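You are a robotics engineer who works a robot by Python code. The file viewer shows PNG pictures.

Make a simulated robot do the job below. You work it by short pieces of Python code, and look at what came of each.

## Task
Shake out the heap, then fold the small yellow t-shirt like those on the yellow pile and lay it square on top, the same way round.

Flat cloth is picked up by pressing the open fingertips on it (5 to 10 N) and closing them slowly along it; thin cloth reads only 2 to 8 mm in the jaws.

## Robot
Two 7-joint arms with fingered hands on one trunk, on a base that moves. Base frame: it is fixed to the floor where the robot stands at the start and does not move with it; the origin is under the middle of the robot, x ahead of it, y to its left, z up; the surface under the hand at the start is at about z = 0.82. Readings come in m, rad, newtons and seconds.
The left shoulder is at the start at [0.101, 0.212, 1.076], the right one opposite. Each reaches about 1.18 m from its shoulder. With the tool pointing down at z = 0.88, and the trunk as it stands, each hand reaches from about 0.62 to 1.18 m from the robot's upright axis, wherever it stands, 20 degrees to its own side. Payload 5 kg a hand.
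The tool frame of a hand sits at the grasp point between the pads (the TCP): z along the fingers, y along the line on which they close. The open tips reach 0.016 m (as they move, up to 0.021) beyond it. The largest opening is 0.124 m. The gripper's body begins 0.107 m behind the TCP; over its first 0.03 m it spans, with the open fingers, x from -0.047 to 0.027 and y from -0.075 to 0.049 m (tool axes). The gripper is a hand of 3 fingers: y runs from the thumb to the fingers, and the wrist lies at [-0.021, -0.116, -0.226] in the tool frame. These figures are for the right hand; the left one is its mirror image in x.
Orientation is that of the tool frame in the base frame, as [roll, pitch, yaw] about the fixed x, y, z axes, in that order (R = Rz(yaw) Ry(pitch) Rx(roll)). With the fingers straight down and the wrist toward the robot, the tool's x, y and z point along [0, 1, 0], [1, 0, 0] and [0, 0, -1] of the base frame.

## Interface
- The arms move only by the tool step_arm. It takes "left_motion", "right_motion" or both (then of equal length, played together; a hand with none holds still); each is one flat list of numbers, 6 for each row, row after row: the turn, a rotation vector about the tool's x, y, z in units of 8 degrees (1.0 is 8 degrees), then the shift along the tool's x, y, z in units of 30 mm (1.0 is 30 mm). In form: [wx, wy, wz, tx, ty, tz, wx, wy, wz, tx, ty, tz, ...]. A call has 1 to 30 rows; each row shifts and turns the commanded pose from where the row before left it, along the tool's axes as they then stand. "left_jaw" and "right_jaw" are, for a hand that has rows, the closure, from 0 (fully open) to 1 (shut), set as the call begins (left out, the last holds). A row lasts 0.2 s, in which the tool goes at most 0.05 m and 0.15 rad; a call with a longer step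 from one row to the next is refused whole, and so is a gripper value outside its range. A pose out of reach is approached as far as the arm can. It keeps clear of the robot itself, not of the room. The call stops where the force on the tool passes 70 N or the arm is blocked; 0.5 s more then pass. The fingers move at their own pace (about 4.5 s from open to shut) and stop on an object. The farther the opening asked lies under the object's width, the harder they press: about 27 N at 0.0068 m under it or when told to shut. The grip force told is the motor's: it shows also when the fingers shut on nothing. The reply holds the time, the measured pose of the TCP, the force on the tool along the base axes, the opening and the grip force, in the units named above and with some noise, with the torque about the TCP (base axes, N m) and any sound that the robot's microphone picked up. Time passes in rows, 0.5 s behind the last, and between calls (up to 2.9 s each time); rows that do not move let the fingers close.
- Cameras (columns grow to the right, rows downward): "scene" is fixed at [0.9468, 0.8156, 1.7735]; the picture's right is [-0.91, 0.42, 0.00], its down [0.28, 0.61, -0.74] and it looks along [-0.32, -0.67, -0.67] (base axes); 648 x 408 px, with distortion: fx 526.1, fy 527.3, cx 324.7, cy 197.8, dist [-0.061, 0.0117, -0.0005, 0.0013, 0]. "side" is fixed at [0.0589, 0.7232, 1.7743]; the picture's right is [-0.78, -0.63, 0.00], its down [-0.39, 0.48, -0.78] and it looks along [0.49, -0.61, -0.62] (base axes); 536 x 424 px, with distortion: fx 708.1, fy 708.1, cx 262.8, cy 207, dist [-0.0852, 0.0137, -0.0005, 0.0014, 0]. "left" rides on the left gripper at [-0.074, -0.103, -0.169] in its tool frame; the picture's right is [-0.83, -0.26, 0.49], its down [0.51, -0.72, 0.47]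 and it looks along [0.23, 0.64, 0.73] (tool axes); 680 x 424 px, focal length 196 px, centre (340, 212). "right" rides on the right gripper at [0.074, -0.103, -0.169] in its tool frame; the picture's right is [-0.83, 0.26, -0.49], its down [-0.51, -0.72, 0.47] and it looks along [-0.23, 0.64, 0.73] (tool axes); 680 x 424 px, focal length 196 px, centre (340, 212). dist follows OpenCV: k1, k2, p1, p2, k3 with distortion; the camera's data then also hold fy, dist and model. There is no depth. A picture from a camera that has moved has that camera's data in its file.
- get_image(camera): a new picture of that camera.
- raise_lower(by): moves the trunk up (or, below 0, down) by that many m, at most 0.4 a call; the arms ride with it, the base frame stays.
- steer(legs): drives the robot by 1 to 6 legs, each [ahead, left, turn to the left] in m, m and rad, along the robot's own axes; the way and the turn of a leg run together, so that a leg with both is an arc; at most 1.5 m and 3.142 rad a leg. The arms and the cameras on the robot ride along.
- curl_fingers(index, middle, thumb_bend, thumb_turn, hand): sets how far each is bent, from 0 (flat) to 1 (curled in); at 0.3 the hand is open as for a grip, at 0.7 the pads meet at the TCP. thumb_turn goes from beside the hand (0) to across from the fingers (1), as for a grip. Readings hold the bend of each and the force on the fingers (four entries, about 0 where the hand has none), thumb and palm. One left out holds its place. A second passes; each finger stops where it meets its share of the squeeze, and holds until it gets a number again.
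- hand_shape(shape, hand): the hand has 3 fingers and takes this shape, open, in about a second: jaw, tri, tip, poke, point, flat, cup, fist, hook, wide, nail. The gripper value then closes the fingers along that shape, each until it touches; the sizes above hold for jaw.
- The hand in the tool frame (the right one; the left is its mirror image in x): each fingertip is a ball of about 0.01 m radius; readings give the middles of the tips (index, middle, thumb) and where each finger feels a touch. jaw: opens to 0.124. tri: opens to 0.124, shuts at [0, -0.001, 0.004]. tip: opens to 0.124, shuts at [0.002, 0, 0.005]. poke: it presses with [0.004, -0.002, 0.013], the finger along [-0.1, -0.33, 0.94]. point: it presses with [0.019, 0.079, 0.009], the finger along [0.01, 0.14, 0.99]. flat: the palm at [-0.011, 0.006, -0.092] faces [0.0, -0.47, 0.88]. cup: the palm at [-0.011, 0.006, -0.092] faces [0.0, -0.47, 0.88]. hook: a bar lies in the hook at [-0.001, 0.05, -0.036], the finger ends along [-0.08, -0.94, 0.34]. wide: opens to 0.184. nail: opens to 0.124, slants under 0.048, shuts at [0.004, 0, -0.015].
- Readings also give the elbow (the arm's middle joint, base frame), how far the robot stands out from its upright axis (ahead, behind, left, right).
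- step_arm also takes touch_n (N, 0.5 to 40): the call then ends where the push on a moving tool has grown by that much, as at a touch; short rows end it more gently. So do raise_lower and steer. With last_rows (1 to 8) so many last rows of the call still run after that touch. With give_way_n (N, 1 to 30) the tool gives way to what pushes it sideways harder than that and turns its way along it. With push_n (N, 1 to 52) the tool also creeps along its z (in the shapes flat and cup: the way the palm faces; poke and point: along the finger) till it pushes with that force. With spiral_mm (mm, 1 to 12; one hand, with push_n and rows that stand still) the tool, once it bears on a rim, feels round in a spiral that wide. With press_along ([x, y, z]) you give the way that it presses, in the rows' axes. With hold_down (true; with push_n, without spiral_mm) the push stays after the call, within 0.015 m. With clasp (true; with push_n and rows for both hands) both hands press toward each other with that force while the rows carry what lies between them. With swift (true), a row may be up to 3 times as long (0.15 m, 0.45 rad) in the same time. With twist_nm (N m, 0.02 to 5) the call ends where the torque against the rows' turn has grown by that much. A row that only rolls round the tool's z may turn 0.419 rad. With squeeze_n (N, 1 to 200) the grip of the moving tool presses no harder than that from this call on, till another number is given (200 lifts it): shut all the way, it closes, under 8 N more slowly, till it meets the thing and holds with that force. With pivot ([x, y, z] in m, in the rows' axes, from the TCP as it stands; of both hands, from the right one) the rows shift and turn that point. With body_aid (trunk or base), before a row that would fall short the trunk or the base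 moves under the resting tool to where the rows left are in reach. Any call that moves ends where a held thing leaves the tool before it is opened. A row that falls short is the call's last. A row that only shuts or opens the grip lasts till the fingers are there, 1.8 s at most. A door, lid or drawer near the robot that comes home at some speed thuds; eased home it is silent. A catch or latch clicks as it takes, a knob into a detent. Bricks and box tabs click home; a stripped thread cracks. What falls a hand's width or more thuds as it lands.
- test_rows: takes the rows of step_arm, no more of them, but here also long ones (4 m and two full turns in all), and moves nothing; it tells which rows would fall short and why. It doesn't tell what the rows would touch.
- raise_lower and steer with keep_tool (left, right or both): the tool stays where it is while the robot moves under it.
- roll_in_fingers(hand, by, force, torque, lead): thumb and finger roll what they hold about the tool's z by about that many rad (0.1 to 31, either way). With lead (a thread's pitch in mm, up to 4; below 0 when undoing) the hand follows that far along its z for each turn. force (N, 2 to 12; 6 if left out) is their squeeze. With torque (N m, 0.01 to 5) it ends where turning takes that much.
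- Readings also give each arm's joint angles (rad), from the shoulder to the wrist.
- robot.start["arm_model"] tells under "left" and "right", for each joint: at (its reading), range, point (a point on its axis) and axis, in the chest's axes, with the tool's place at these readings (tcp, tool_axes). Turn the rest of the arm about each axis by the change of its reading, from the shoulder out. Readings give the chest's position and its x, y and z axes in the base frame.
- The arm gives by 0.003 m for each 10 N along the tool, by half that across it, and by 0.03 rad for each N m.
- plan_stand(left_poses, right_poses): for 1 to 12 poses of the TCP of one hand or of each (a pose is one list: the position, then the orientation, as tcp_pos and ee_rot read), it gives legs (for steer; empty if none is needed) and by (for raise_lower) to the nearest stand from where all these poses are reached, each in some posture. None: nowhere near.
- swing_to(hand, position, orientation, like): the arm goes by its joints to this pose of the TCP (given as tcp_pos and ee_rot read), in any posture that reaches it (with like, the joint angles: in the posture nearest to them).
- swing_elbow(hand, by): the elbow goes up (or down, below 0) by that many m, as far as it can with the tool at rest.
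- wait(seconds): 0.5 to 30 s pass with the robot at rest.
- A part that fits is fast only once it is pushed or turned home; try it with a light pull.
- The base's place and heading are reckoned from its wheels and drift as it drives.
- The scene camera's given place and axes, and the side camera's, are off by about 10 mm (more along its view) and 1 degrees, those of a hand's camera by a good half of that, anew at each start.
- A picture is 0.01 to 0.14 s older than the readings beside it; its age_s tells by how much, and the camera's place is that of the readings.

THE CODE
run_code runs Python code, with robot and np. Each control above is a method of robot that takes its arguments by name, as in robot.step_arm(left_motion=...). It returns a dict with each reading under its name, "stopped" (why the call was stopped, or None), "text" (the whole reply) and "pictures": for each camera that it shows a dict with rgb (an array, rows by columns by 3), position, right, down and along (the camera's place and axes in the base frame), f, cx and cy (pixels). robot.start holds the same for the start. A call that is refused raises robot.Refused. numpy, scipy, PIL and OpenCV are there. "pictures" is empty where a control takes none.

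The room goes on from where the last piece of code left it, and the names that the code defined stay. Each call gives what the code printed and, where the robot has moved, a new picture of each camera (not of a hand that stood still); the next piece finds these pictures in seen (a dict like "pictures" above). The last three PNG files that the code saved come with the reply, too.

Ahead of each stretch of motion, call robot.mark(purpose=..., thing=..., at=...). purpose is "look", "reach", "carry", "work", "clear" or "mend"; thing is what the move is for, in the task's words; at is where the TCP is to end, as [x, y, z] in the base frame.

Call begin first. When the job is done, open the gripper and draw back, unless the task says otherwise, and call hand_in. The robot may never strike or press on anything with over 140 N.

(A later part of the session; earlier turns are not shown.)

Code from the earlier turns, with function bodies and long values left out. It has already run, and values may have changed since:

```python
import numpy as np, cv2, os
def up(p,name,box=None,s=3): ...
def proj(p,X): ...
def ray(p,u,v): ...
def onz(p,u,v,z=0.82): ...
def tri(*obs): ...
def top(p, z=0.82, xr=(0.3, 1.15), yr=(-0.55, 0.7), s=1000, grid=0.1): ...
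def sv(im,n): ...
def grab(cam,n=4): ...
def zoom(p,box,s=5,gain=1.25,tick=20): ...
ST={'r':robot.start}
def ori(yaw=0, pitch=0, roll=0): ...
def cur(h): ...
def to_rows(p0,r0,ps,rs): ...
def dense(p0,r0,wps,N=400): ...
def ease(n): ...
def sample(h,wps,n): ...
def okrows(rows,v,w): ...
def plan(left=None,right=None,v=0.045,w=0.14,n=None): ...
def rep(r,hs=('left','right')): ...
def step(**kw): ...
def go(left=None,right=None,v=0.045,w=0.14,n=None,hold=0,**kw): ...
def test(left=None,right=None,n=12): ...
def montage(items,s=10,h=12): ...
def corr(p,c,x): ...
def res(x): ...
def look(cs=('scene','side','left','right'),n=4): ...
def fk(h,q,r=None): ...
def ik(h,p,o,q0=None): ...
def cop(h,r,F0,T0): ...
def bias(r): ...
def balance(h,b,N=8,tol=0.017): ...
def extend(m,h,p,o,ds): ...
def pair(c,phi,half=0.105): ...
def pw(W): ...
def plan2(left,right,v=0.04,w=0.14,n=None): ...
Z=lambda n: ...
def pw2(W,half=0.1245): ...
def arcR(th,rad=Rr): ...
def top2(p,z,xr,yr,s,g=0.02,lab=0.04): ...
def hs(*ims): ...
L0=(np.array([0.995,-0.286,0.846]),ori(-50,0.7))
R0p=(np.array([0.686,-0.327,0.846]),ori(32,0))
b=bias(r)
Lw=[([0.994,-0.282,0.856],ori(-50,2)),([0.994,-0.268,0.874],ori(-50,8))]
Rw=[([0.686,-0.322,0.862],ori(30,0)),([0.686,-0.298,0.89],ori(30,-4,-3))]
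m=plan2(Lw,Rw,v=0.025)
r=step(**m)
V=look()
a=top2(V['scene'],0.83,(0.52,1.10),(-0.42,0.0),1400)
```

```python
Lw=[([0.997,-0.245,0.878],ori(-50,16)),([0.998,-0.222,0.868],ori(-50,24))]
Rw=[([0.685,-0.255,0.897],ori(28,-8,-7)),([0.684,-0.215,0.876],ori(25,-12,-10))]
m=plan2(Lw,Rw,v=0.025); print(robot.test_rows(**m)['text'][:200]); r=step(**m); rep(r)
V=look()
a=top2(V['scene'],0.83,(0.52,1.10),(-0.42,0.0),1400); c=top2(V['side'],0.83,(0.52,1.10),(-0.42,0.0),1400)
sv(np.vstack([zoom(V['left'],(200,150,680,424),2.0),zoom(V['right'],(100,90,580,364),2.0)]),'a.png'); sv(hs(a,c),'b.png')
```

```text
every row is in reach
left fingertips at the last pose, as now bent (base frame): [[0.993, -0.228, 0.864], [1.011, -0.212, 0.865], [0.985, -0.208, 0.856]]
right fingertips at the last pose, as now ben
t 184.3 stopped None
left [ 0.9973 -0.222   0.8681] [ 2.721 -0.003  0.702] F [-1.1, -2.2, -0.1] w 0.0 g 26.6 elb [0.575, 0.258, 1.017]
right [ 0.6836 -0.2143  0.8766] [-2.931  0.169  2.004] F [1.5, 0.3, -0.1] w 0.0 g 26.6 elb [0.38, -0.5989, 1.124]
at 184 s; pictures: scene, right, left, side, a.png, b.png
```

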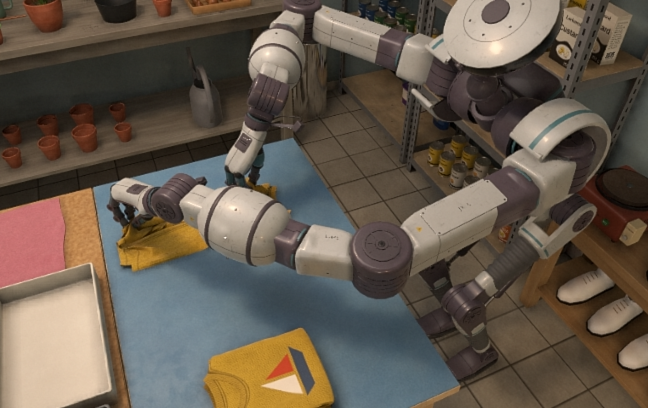

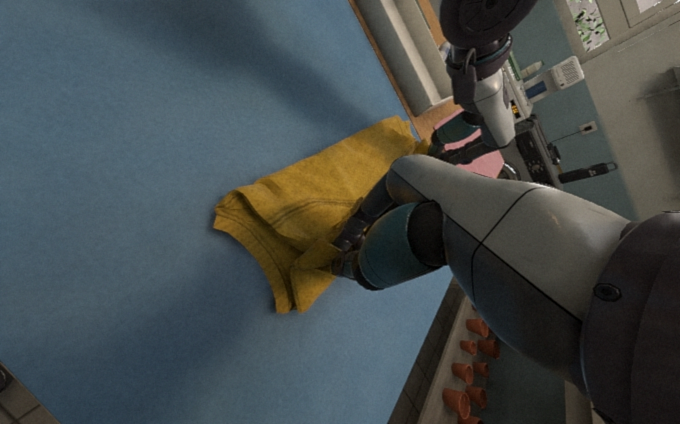

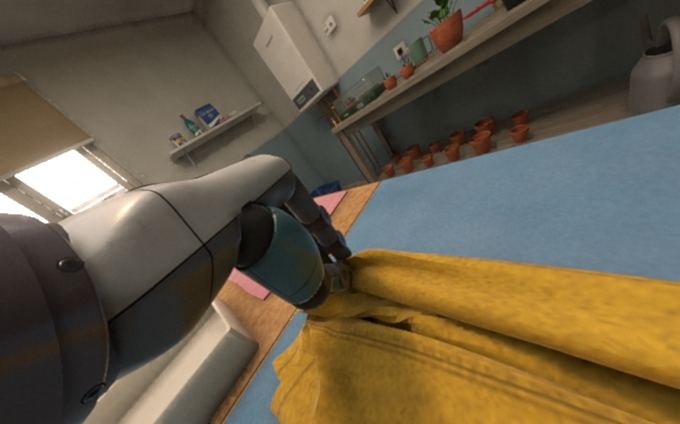

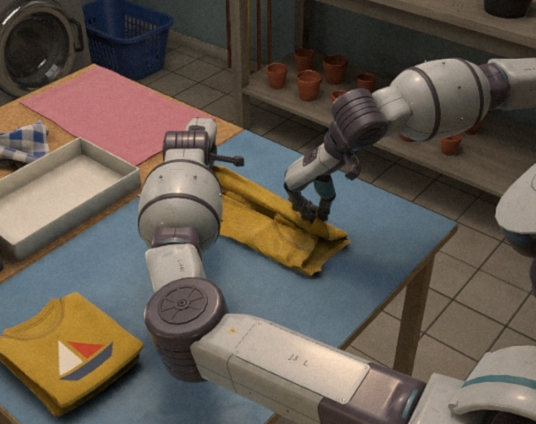

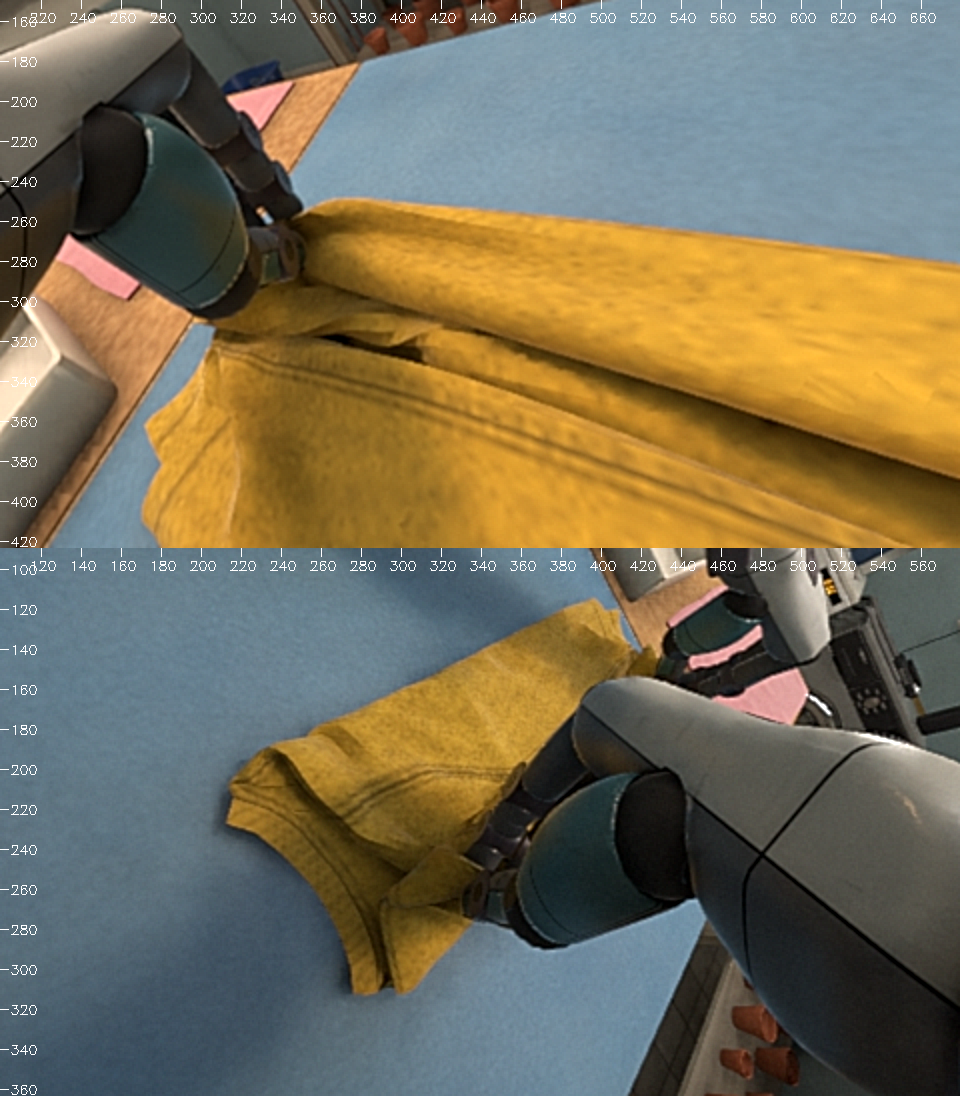

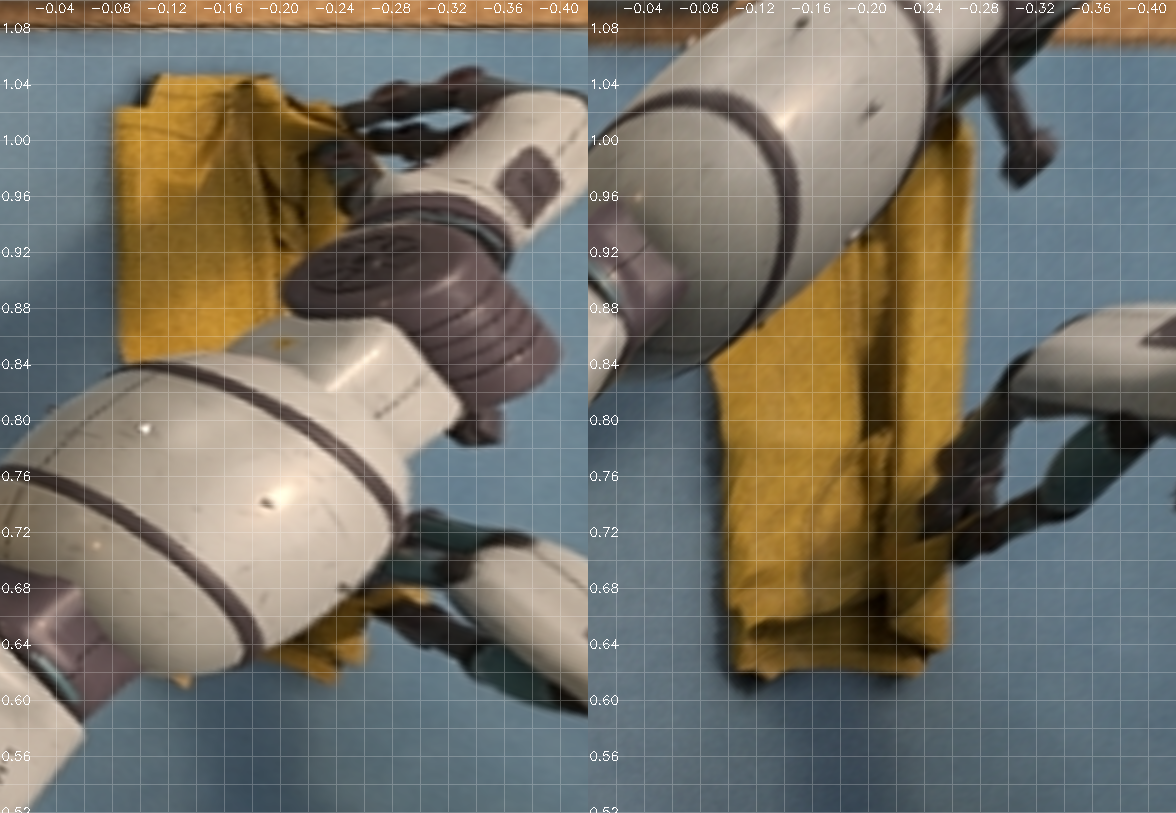

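```python
V=look(n=8)
sv(zoom(V['side'],(200,150,370,290),7),'a.png')
sv(zoom(V['right'],(200,160,400,330),6,gain=1.6),'b.png')
sv(zoom(V['left'],(260,220,500,424),5),'c.png')
# lines along x: intersect planes from side and left cameras
def lineyz(obs):
    A=[];bb=[]
    for p,u,v in obs:
        d=ray(p,u,v); n=np.array([-d[2],d[1]]); n/=np.linalg.norm(n); A.append(n); bb.append(n@p['position'][1:])
    return np.linalg.lstsq(np.array(A),np.array(bb),rcond=None)[0]
def spx(x,y,z=0.83): return proj(V['side'],[x,y,z])
for name,(x,y),(u,v) in [('roof outer',(0.9,-0.272),(520,263)),('roof inner',(0.9,-0.222),(520,343)),('left flap edge',(0.9,-0.193),(480,365))]:
    print(name,lineyz([(V['side'],*spx(x,y)),(V['left'],u,v)]))
print(V['left']['position'],V['right']['position'])
```

```text
roof outer [-0.22202278  0.87729378]
roof inner [-0.18988687  0.86196048]
left flap edge [-0.17945978  0.84383769]
[ 0.83310796 -0.14364712  0.98474123] [ 0.58193936 -0.14790196  1.04821458]
at 184 s; pictures: a.png, b.png, c.png
```

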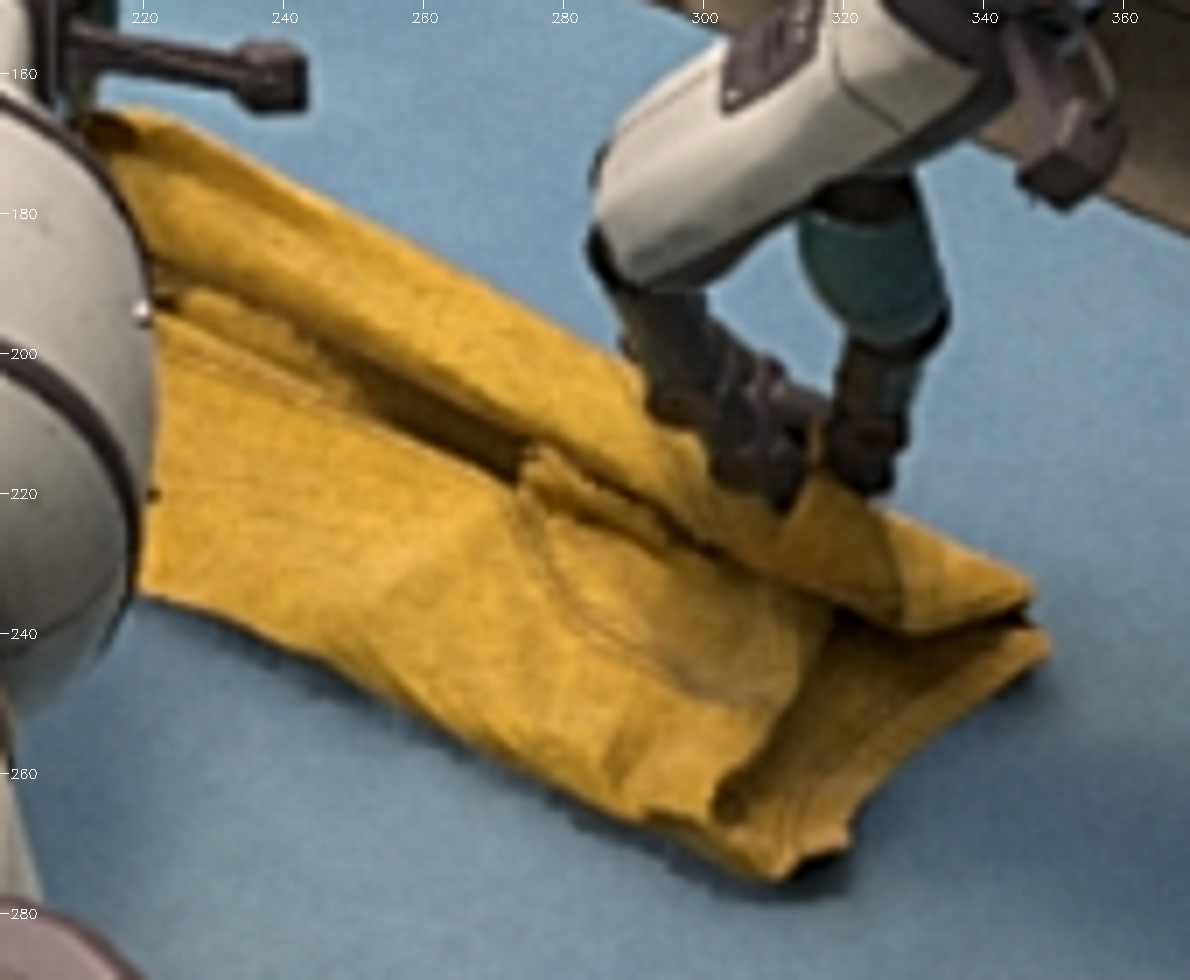

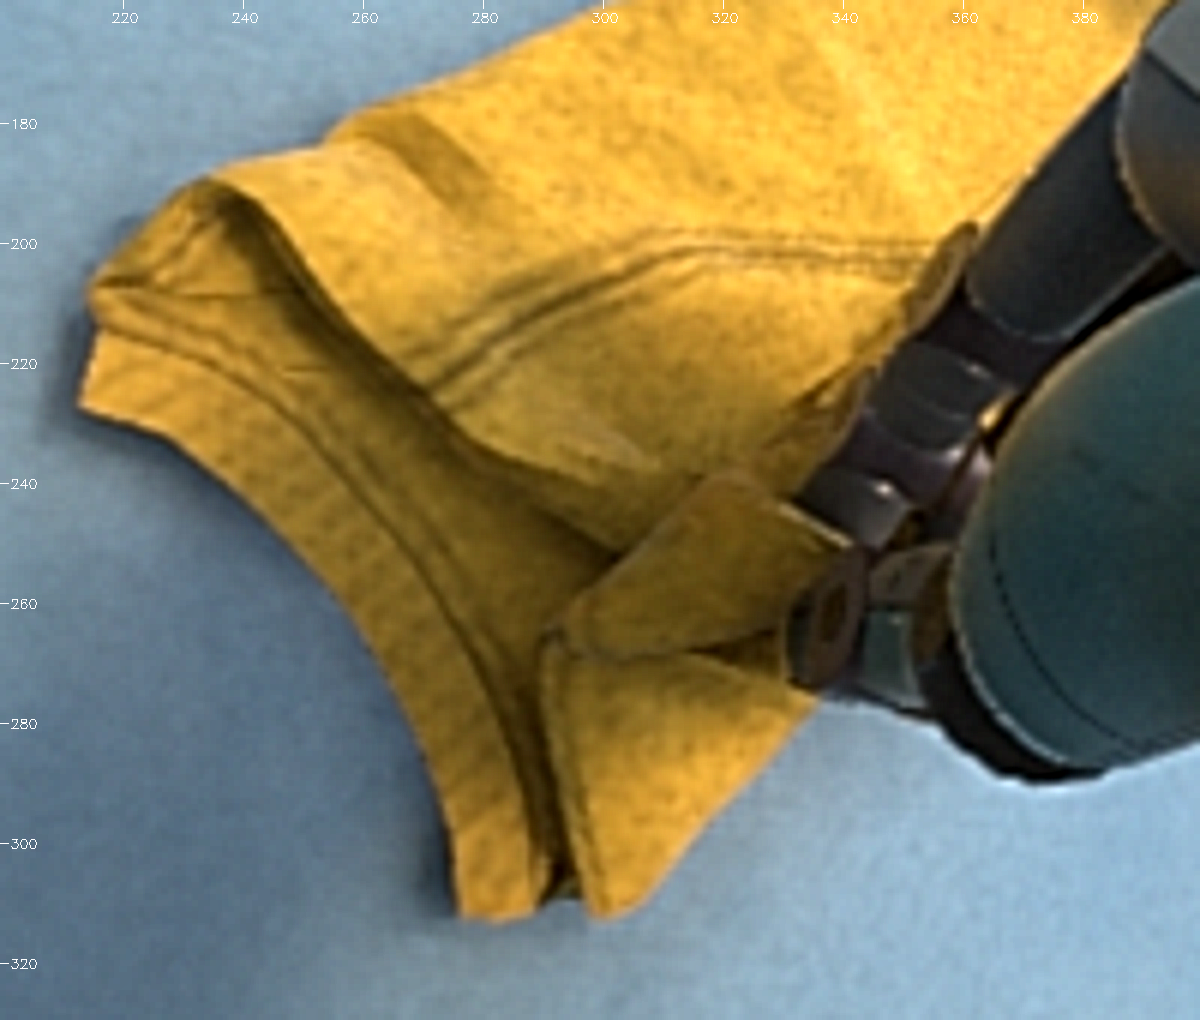

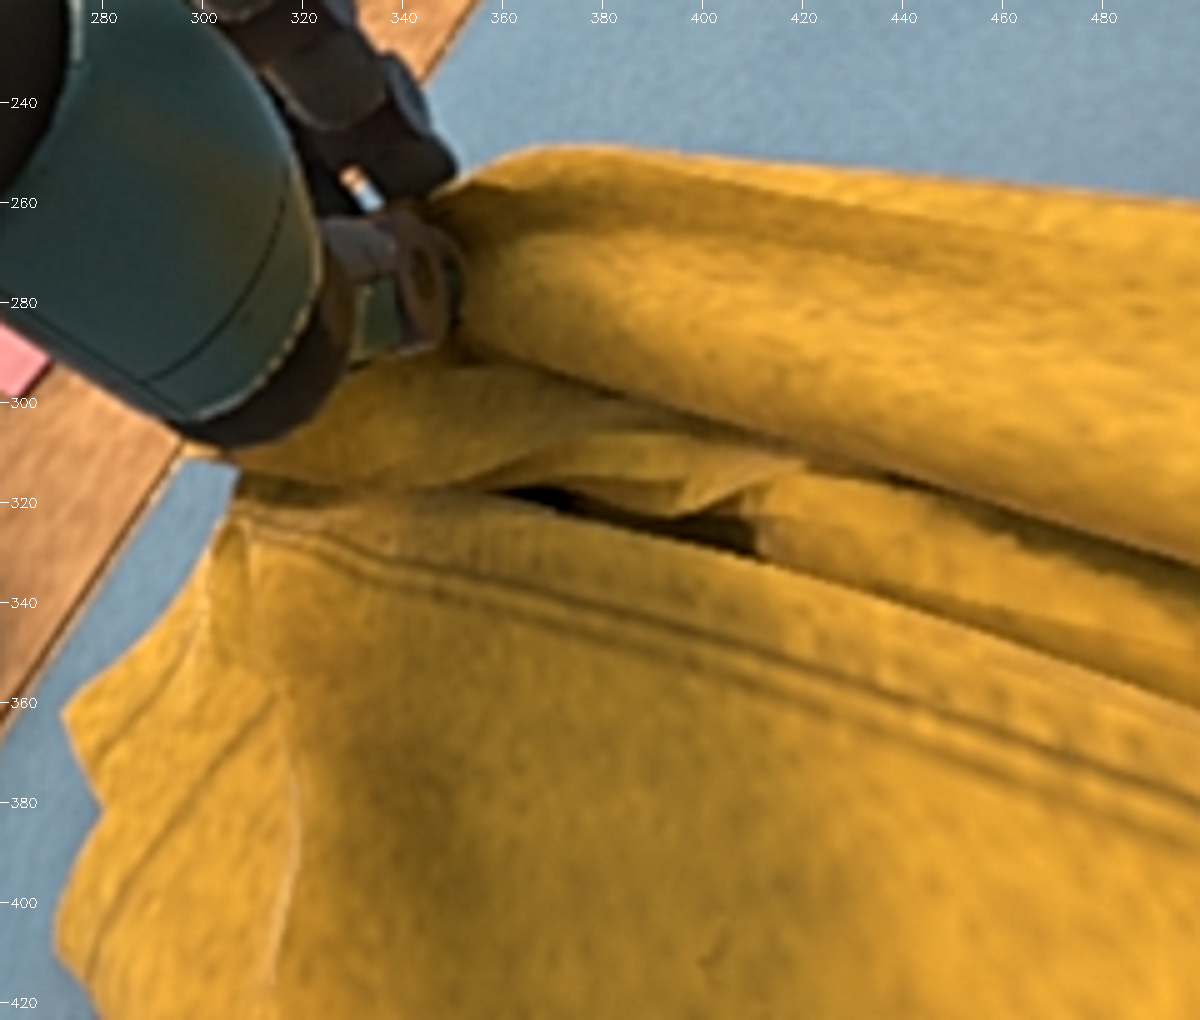

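```python
for yaw,p,rl in [(-70,24,0),(-85,24,0),(-85,24,10),(-95,24,15),(-105,24,20)]:
    Lw=[([1.0,-0.205,0.862],ori(yaw,p,rl))]
    Rw=[([0.682,-0.172,0.864],ori(15,-10,-10))]
    m=plan2(Lw,Rw,v=0.025); print(yaw,p,rl,robot.test_rows(**m)['text'][:260])
S=V['side'];R=V['right']
for n,a,c in [('L collar tip',(310,275.5),(212.5,226.5)),('R collar tip',(349,241),(276,312)),('R shoulder crease',(347,234),(301,312)),('R junction',(328,240),(289.5,266)),('L armpit',(273.5,219),(357,200))]:
    print(n,tri((S,*a),(R,*c)))
```

```text
-70 24 0 every row is in reach
left fingertips at the last pose, as now bent (base frame): [[0.994, -0.209, 0.858], [1.016, -0.2, 0.858], [0.994, -0.188, 0.851]]
right fingertips at the last pose, as now bent (base frame): [[0.689, -0.163, 0.855], [0.694, -0.186, 0.86]
-85 24 0 every row is in reach
left fingertips at the last pose, as now bent (base frame): [[0.993, -0.207, 0.858], [1.017, -0.204, 0.858], [0.998, -0.187, 0.851]]
right fingertips at the last pose, as now bent (base frame): [[0.689, -0.163, 0.855], [0.694, -0.186, 0.8
-85 24 10 every row is in reach
left fingertips at the last pose, as now bent (base frame): [[0.994, -0.207, 0.857], [1.017, -0.204, 0.861], [1.0, -0.187, 0.851]]
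right fingertips at the last pose, as now bent (base frame): [[0.689, -0.163, 0.855], [0.694, -0.186, 0.86]
-95 24 15 every row is in reach
left fingertips at the last pose, as now bent (base frame): [[0.994, -0.206, 0.856], [1.017, -0.207, 0.862], [1.005, -0.187, 0.851]]
right fingertips at the last pose, as now bent (base frame): [[0.689, -0.163, 0.855], [0.694, -0.186, 0.8
-105 24 20 left hand would fall short: row 9, 10 (row 9: the arm is stretched; short by 0.002 m and 0.087 rad; the last pose is in reach with the trunk moved by -0.1 m; with body_aid the robot looks for a place from which the rows are in reach)
left fingertips at the las
L collar tip (array([ 0.61693504, -0.11401667,  0.82272067]), [array([4.6, 1.4]), array([ 6.2, -7.9])])
R collar tip (array([ 0.60667578, -0.21548689,  0.85256007]), [array([0.5, 0. ]), array([ 0.3, -1. ])])
R shoulder crease (array([ 0.62459792, -0.23489966,  0.84856963]), [array([0.3, 0.1]), array([ 0.2, -0.6])])
R junction (array([ 0.63984543, -0.19019989,  0.85347275]), [array([0.6, 0.2]), array([ 0.6, -1. ])])
L armpit (array([ 0.77196161, -0.18066902,  0.84455361]), [array([0.3, 0.6]), array([ 0.9, -0.4])])
at 184 s; pictures: scene, side
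```

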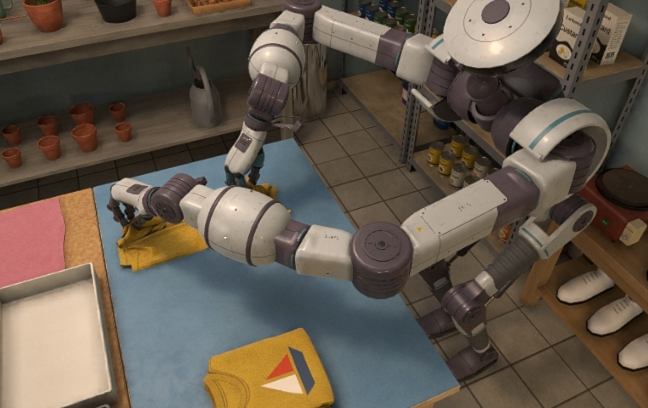

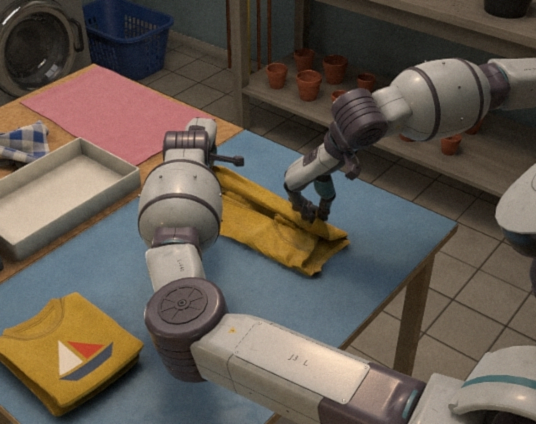

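```python
Lw=[([0.999,-0.212,0.866],ori(-72,27,4)),([1.001,-0.205,0.858],ori(-92,30,12))]
Rw=[([0.682,-0.19,0.872],ori(20,-11,-10)),([0.679,-0.172,0.863],ori(14,-10,-10))]
m=plan2(Lw,Rw,v=0.02,w=0.12); t=robot.test_rows(**m)['text']; print(t[:200])
if t.startswith('every'):
    r=step(**m); rep(r)
V=look(n=6)
a=top2(V['scene'],0.835,(0.52,1.10),(-0.36,0.0),1400); c=top2(V['side'],0.835,(0.52,1.10),(-0.36,0.0),1400)
sv(np.vstack([zoom(V['left'],(200,150,680,424),2.0),zoom(V['right'],(100,130,580,404),2.0)]),'a.png'); sv(hs(a,c),'b.png')
sv(zoom(V['side'],(150,140,370,290),5),'c.png')
```

```text
every row is in reach
left fingertips at the last pose, as now bent (base frame): [[0.995, -0.207, 0.853], [1.018, -0.207, 0.857], [1.004, -0.188, 0.845]]
right fingertips at the last pose, as now ben
t 186.6 stopped None
left [ 0.9999 -0.2055  0.8585] [ 2.612 -0.2   -0.015] F [-4.3, -2.5, 0.3] w 0.0 g 26.9 elb [0.569, 0.118, 1.0262]
right [ 0.6796 -0.1715  0.8629] [-2.97   0.176  1.821] F [3.8, -0.6, 0.0] w 0.0 g 27.7 elb [0.4149, -0.572, 1.1261]
at 189 s; pictures: scene, right, left, side, a.png, b.png, c.png
```

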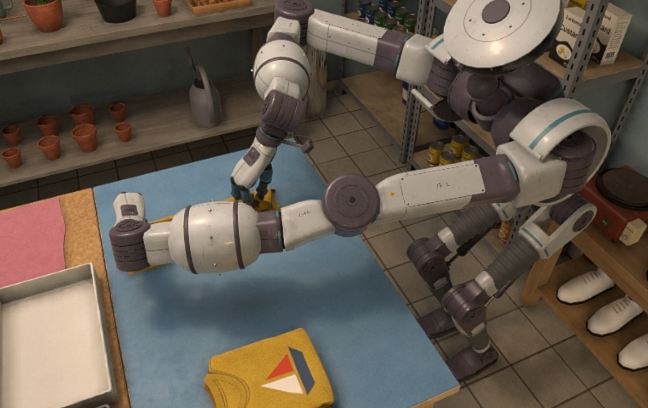

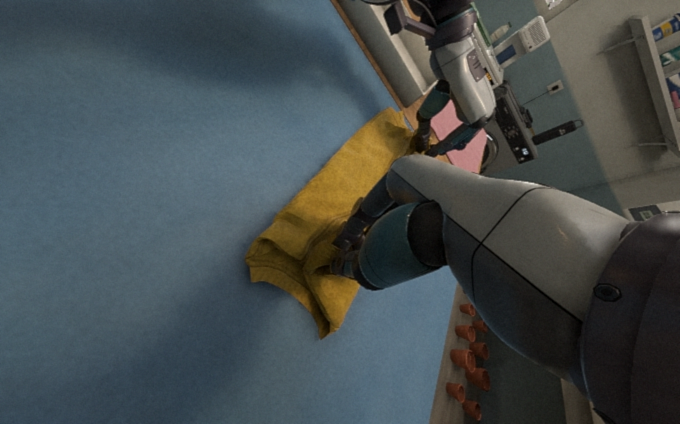

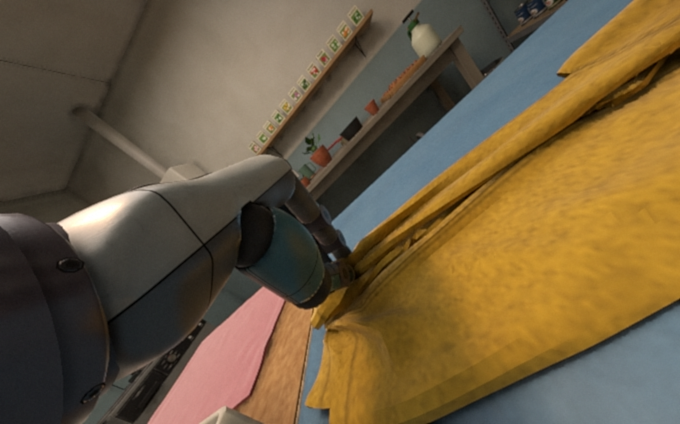

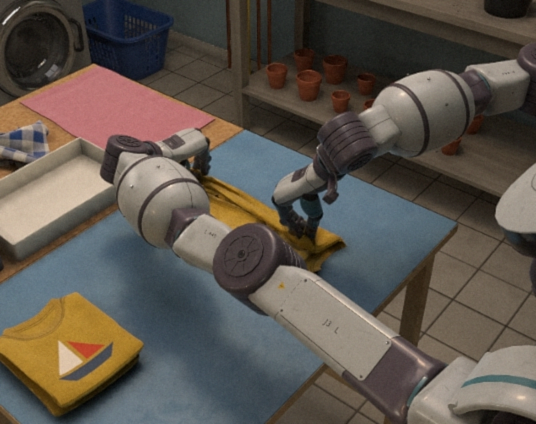

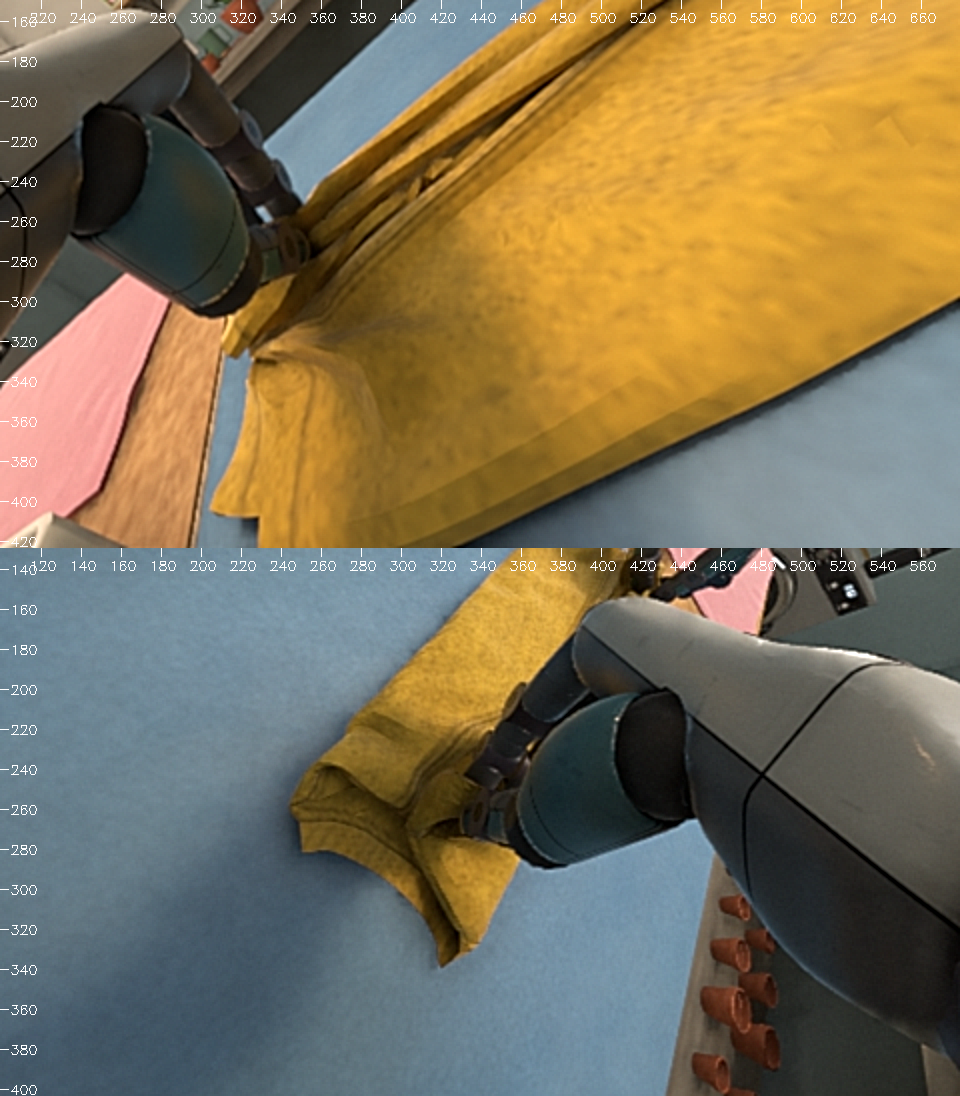

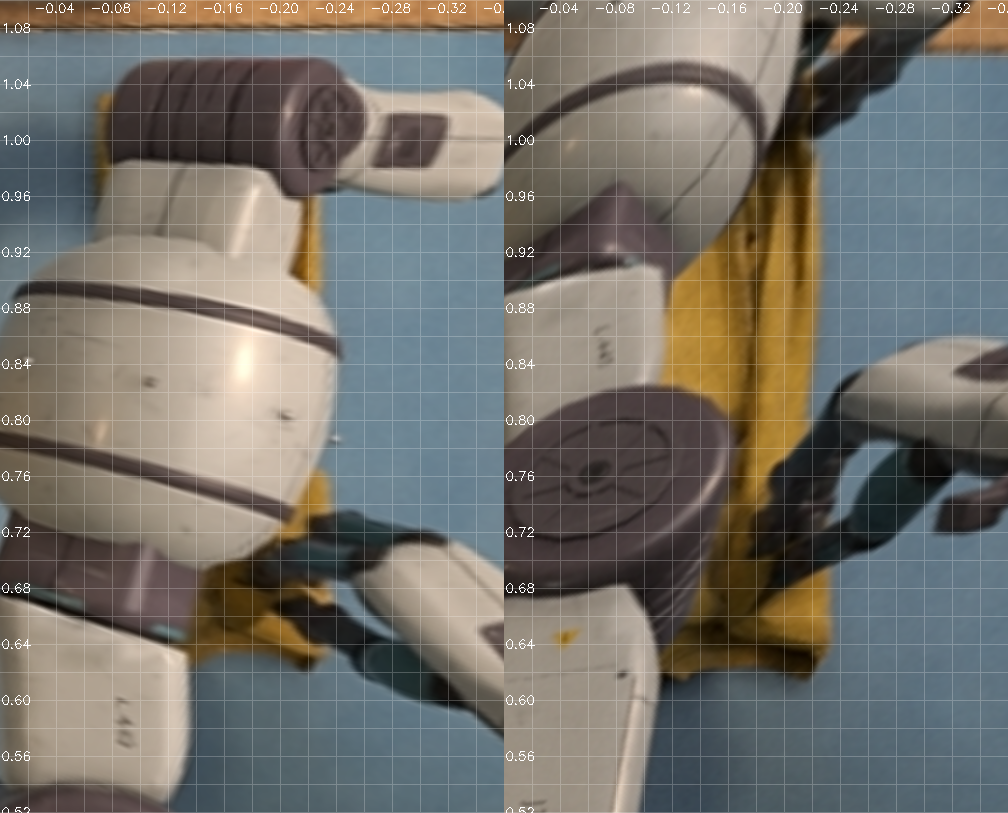

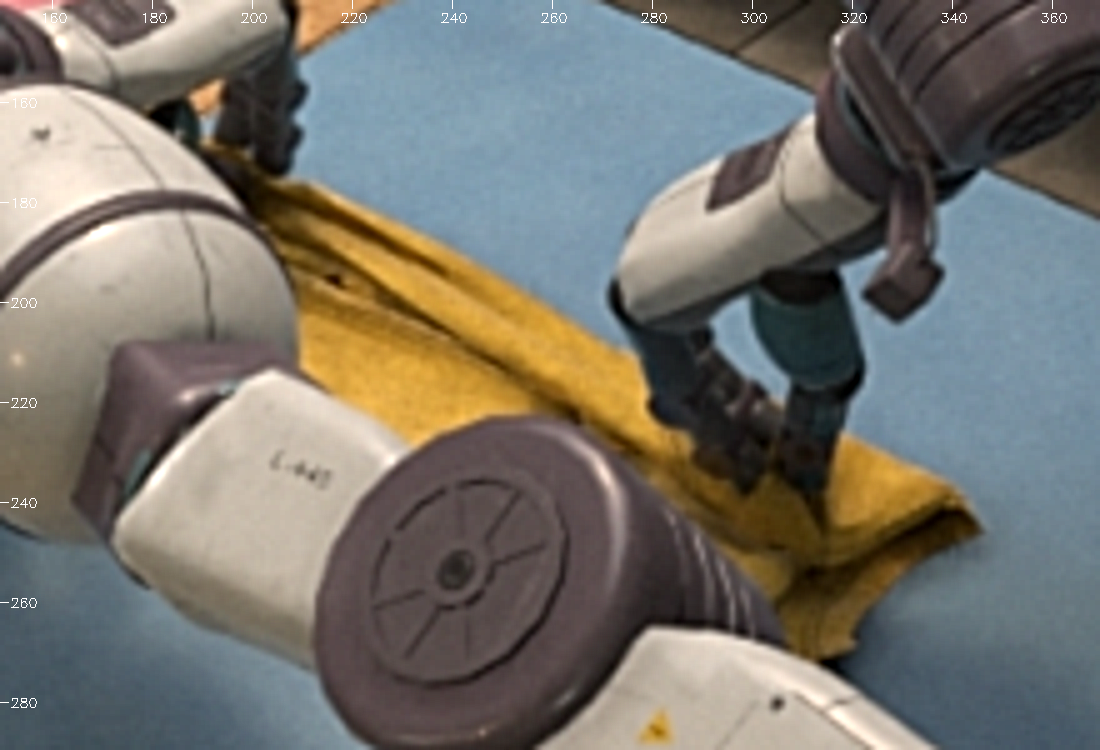

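```python
for pos in ([1.02,-0.295,0.836],[1.02,-0.28,0.836]):
  for yaw in (10,0,-10,-20,-30):
    Lw=[([0.994,-0.29,0.86],ori(-50,2)),(pos,ori(yaw,0.7))]
    Rw=[([0.686,-0.333,0.86],ori(30,0)),([0.686,-0.333,0.85],ori(30,0))]
    m=plan2(Lw,Rw); t=robot.test_rows(**m)['text']; print(pos,yaw,t[:t.find('left fingertips')][:300])
print(ST['r']['left_joints'] if 'left_joints' in ST['r'] else [k for k in ST['r']])
print([ (j['range']) for j in robot.start['arm_model']['left']['joints']] if 'joints' in robot.start['arm_model']['left'] else robot.start['arm_model']['left'].keys())
```

```text
[1.02, -0.295, 0.836] 10 left hand would fall short: row 17, 18, 19 (row 17: joint 2 at its end (1 is at the shoulder); short by 0.004 m and 0.052 rad; the last pose is in reach with the trunk moved by -0.15 m; with body_aid the robot looks for a place from which the rows are in reach)

[1.02, -0.295, 0.836] 0 left hand would fall short: row 16, 17 (row 16: joint 2 at its end (1 is at the shoulder); short by 0.006 m and 0.07 rad; the last pose is in reach with the trunk moved by -0.1 m; with body_aid the robot looks for a place from which the rows are in reach)

[1.02, -0.295, 0.836] -10 left hand would fall short: row 14, 15 (row 14: joint 2 at its end (1 is at the shoulder); short by 0.003 m and 0.035 rad; the last pose is in reach with the trunk moved by -0.05 m; with body_aid the robot looks for a place from which the rows are in reach)

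[1.02, -0.295, 0.836] -20 left hand would fall short: row 14 (row 14: joint 2 at its end (1 is at the shoulder); short by 0.005 m and 0.052 rad; the last pose is in reach with the trunk moved by -0.05 m; with body_aid the robot looks for a place from which the rows are in reach)

[1.02, -0.295, 0.836] -30 left hand would fall short: row 11, 12 (row 11: joint 2 at its end (1 is at the shoulder); short by 0.006 m and 0.035 rad; the last pose is in reach with the trunk moved by -0.05 m; with body_aid the robot looks for a place from which the rows are in reach)

[1.02, -0.28, 0.836] 10 left hand would fall short: row 17, 18 (row 17: joint 2 at its end (1 is at the shoulder); short by 0.003 m and 0.035 rad; the last pose is in reach with the trunk moved by -0.1 m; with body_aid the robot looks for a place from which the rows are in reach)

[1.02, -0.28, 0.836] 0 left hand would fall short: row 17 (row 17: joint 2 at its end (1 is at the shoulder); short by 0.005 m and 0.07 rad; the last pose is in reach with the trunk moved by -0.05 m; with body_aid the robot looks for a place from which the rows are in reach)

[1.02, -0.28, 0.836] -10 every row is in reach

[1.02, -0.28, 0.836] -20 every row is in reach

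[1.02, -0.28, 0.836] -30 every row is in reach

['stopped', 'text', 'time_s', 'left_tcp_pos', 'left_ee_rot', 'left_force', 'left_torque', 'left_gripper_width', 'left_gripper_force', 'left_shape', 'left_bend', 'left_finger forces', 'left_fingertips', 'left_joint angles', 'left_elbow', 'right_tcp_pos', 'right_ee_rot', 'right_force', 'right_torque', 'right_gripper_width', 'right_gripper_force', 'right_shape', 'right_bend', 'right_finger forces', 'right_fingertips', 'right_joint angles', 'right_elbow', "left joints allow a turn about the tool's z of", "right joints allow a turn about the tool's z of", 'trunk travel left (down, up)', 'robot x, y, heading', 'stands out', 'chest position', 'chest axes', 'pictures']
dict_keys(['at', 'range', 'point', 'axis', 'slides', 'tcp', 'tool_axes'])
at 190 s; pictures: scene, side
```

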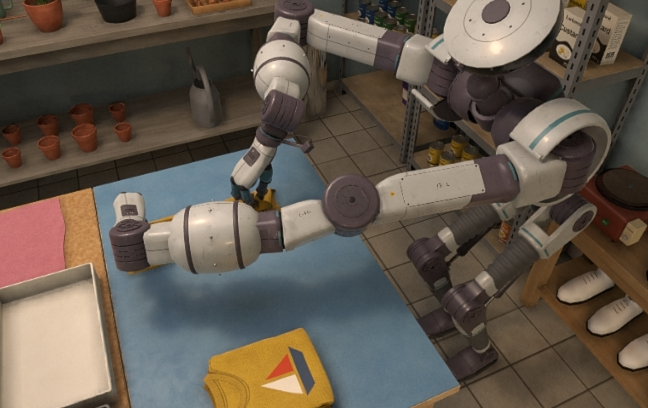

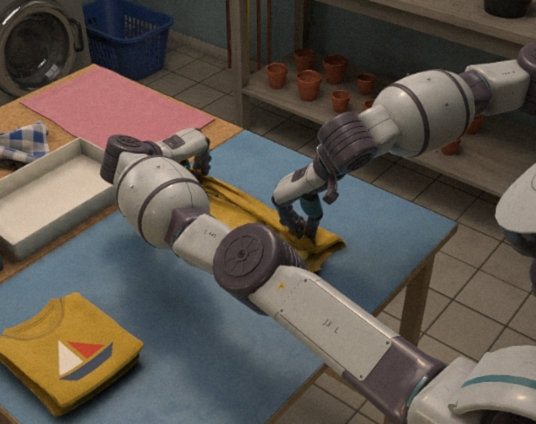

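```python
robot.mark(purpose='mend',thing='draw the pleated right side of the t-shirt flat again',at=[0.994,-0.285,0.848])
Lw=[([0.997,-0.235,0.862],ori(-70,18,4)),([0.994,-0.286,0.847],ori(-48,2,0))]
Rw=[([0.684,-0.24,0.874],ori(22,-6,-5)),([0.686,-0.33,0.85],ori(30,0,0))]
m=plan2(Lw,Rw,v=0.035,w=0.14); t=robot.test_rows(**m)['text']; print(t[:200])
if t.startswith('every'):
    r=step(**m); rep(r)
V=look(n=6)
a=top2(V['scene'],0.828,(0.52,1.10),(-0.40,-0.02),1400); c=top2(V['left'],0.828,(0.52,1.10),(-0.40,-0.02),1400); d=top2(V['right'],0.828,(0.52,1.10),(-0.40,-0.02),1400)
sv(hs(a,c,d),'b.png')
```

```text
every row is in reach
left fingertips at the last pose, as now bent (base frame): [[0.989, -0.292, 0.842], [1.005, -0.275, 0.843], [0.98, -0.272, 0.843]]
right fingertips at the last pose, as now bent
t 192.8 stopped None
left [ 0.9943 -0.2852  0.8466] [3.11e+00 2.00e-03 7.35e-01] F [-0.8, -0.7, 0.0] w 0.0 g 27.1 elb [0.557, 0.062, 1.07]
right [ 0.6849 -0.3301  0.8497] [3.138e+00 2.000e-03 2.088e+00] F [0.6, 0.2, -0.5] w 0.0 g 26.7 elb [0.239, -0.6712, 1.0838]
at 194 s; pictures: scene, right, left, side, b.png
```

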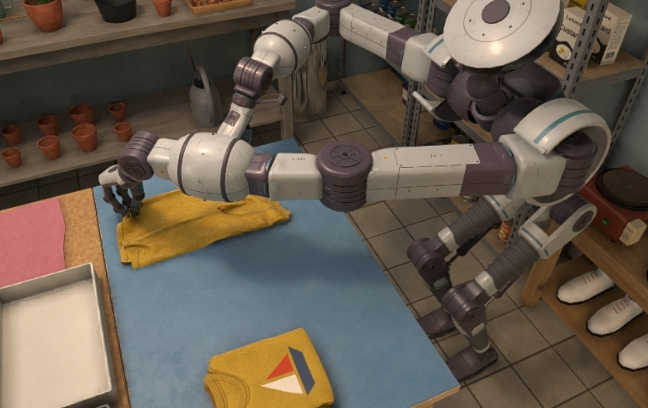

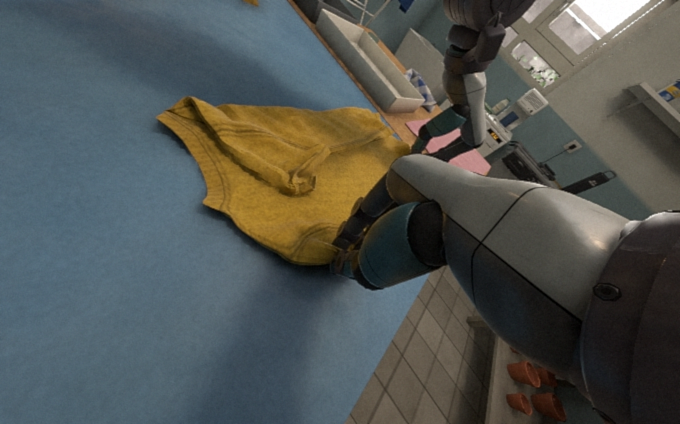

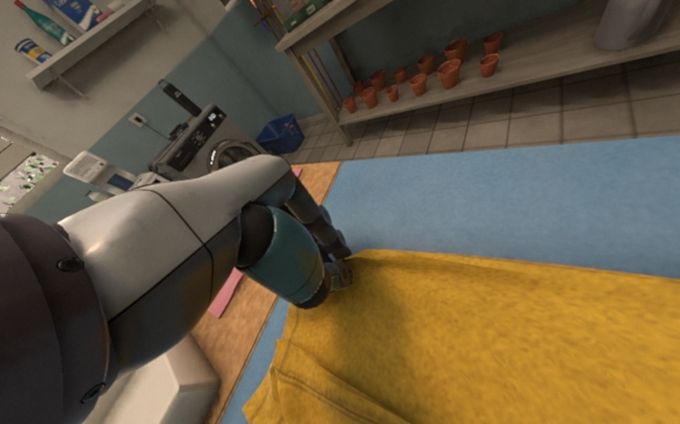

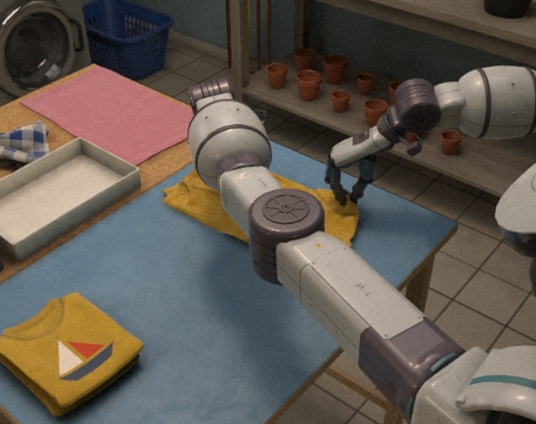

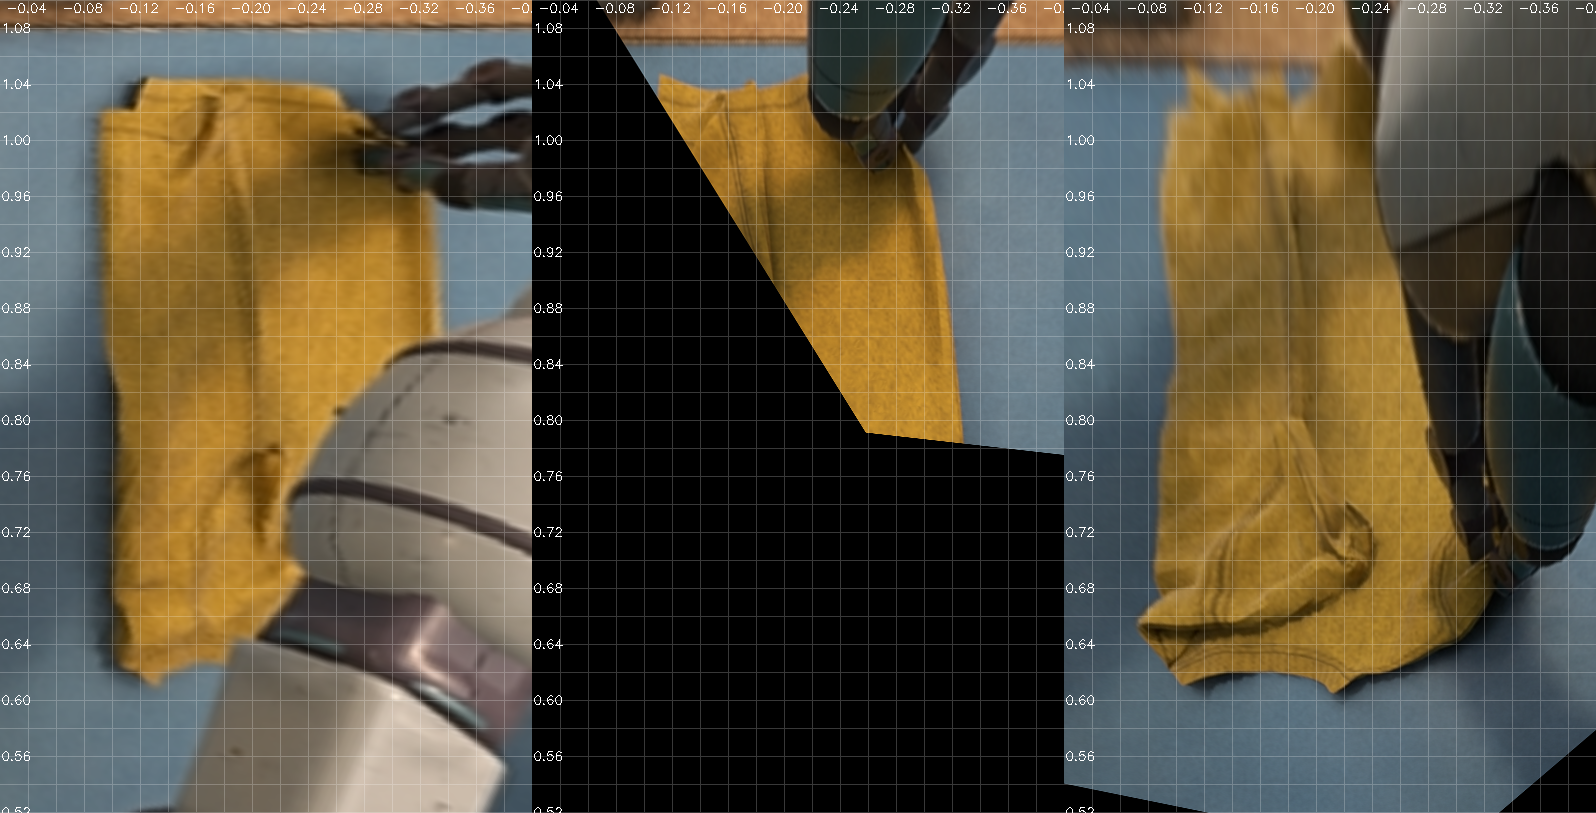

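```python
r=step(left_motion=Z(1),left_jaw=0.62)
robot.mark(purpose='mend',thing='take the hem corner of the t-shirt right at its edge',at=[1.018,-0.29,0.836])
Lw=[([0.995,-0.285,0.864],ori(-46,1)),([1.012,-0.282,0.872],ori(-22,1,-2))]
m=plan(left=Lw,v=0.03); t=robot.test_rows(**m)['text']; print(t[:200])
if t.startswith('every'):
    r=step(**m); rep(r)
V=look(n=6)
a=top2(V['scene'],0.828,(0.88,1.10),(-0.38,-0.14),3000); c=top2(V['left'],0.828,(0.88,1.10),(-0.38,-0.14),3000)
sv(hs(a,c),'b.png')
```

```text
every row is in reach
left fingertips at the last pose, as now bent (base frame): [[1.04, -0.302, 0.868], [1.049, -0.28, 0.867], [0.98, -0.269, 0.867]]
t 196.6 stopped None
left [ 1.012  -0.2821  0.8724] [3.117 0.031 1.188] F [0.5, -0.5, -0.9] w 0.0462 g 0.0 elb [0.5529, 0.0509, 1.0981]
right [ 0.6848 -0.3302  0.8497] [3.140e+00 2.000e-03 2.088e+00] F [-0.3, 0.1, -0.2] w 0.0 g 27.2 elb [0.239, -0.6712, 1.0838]
at 197 s; pictures: scene, left, side, b.png
```

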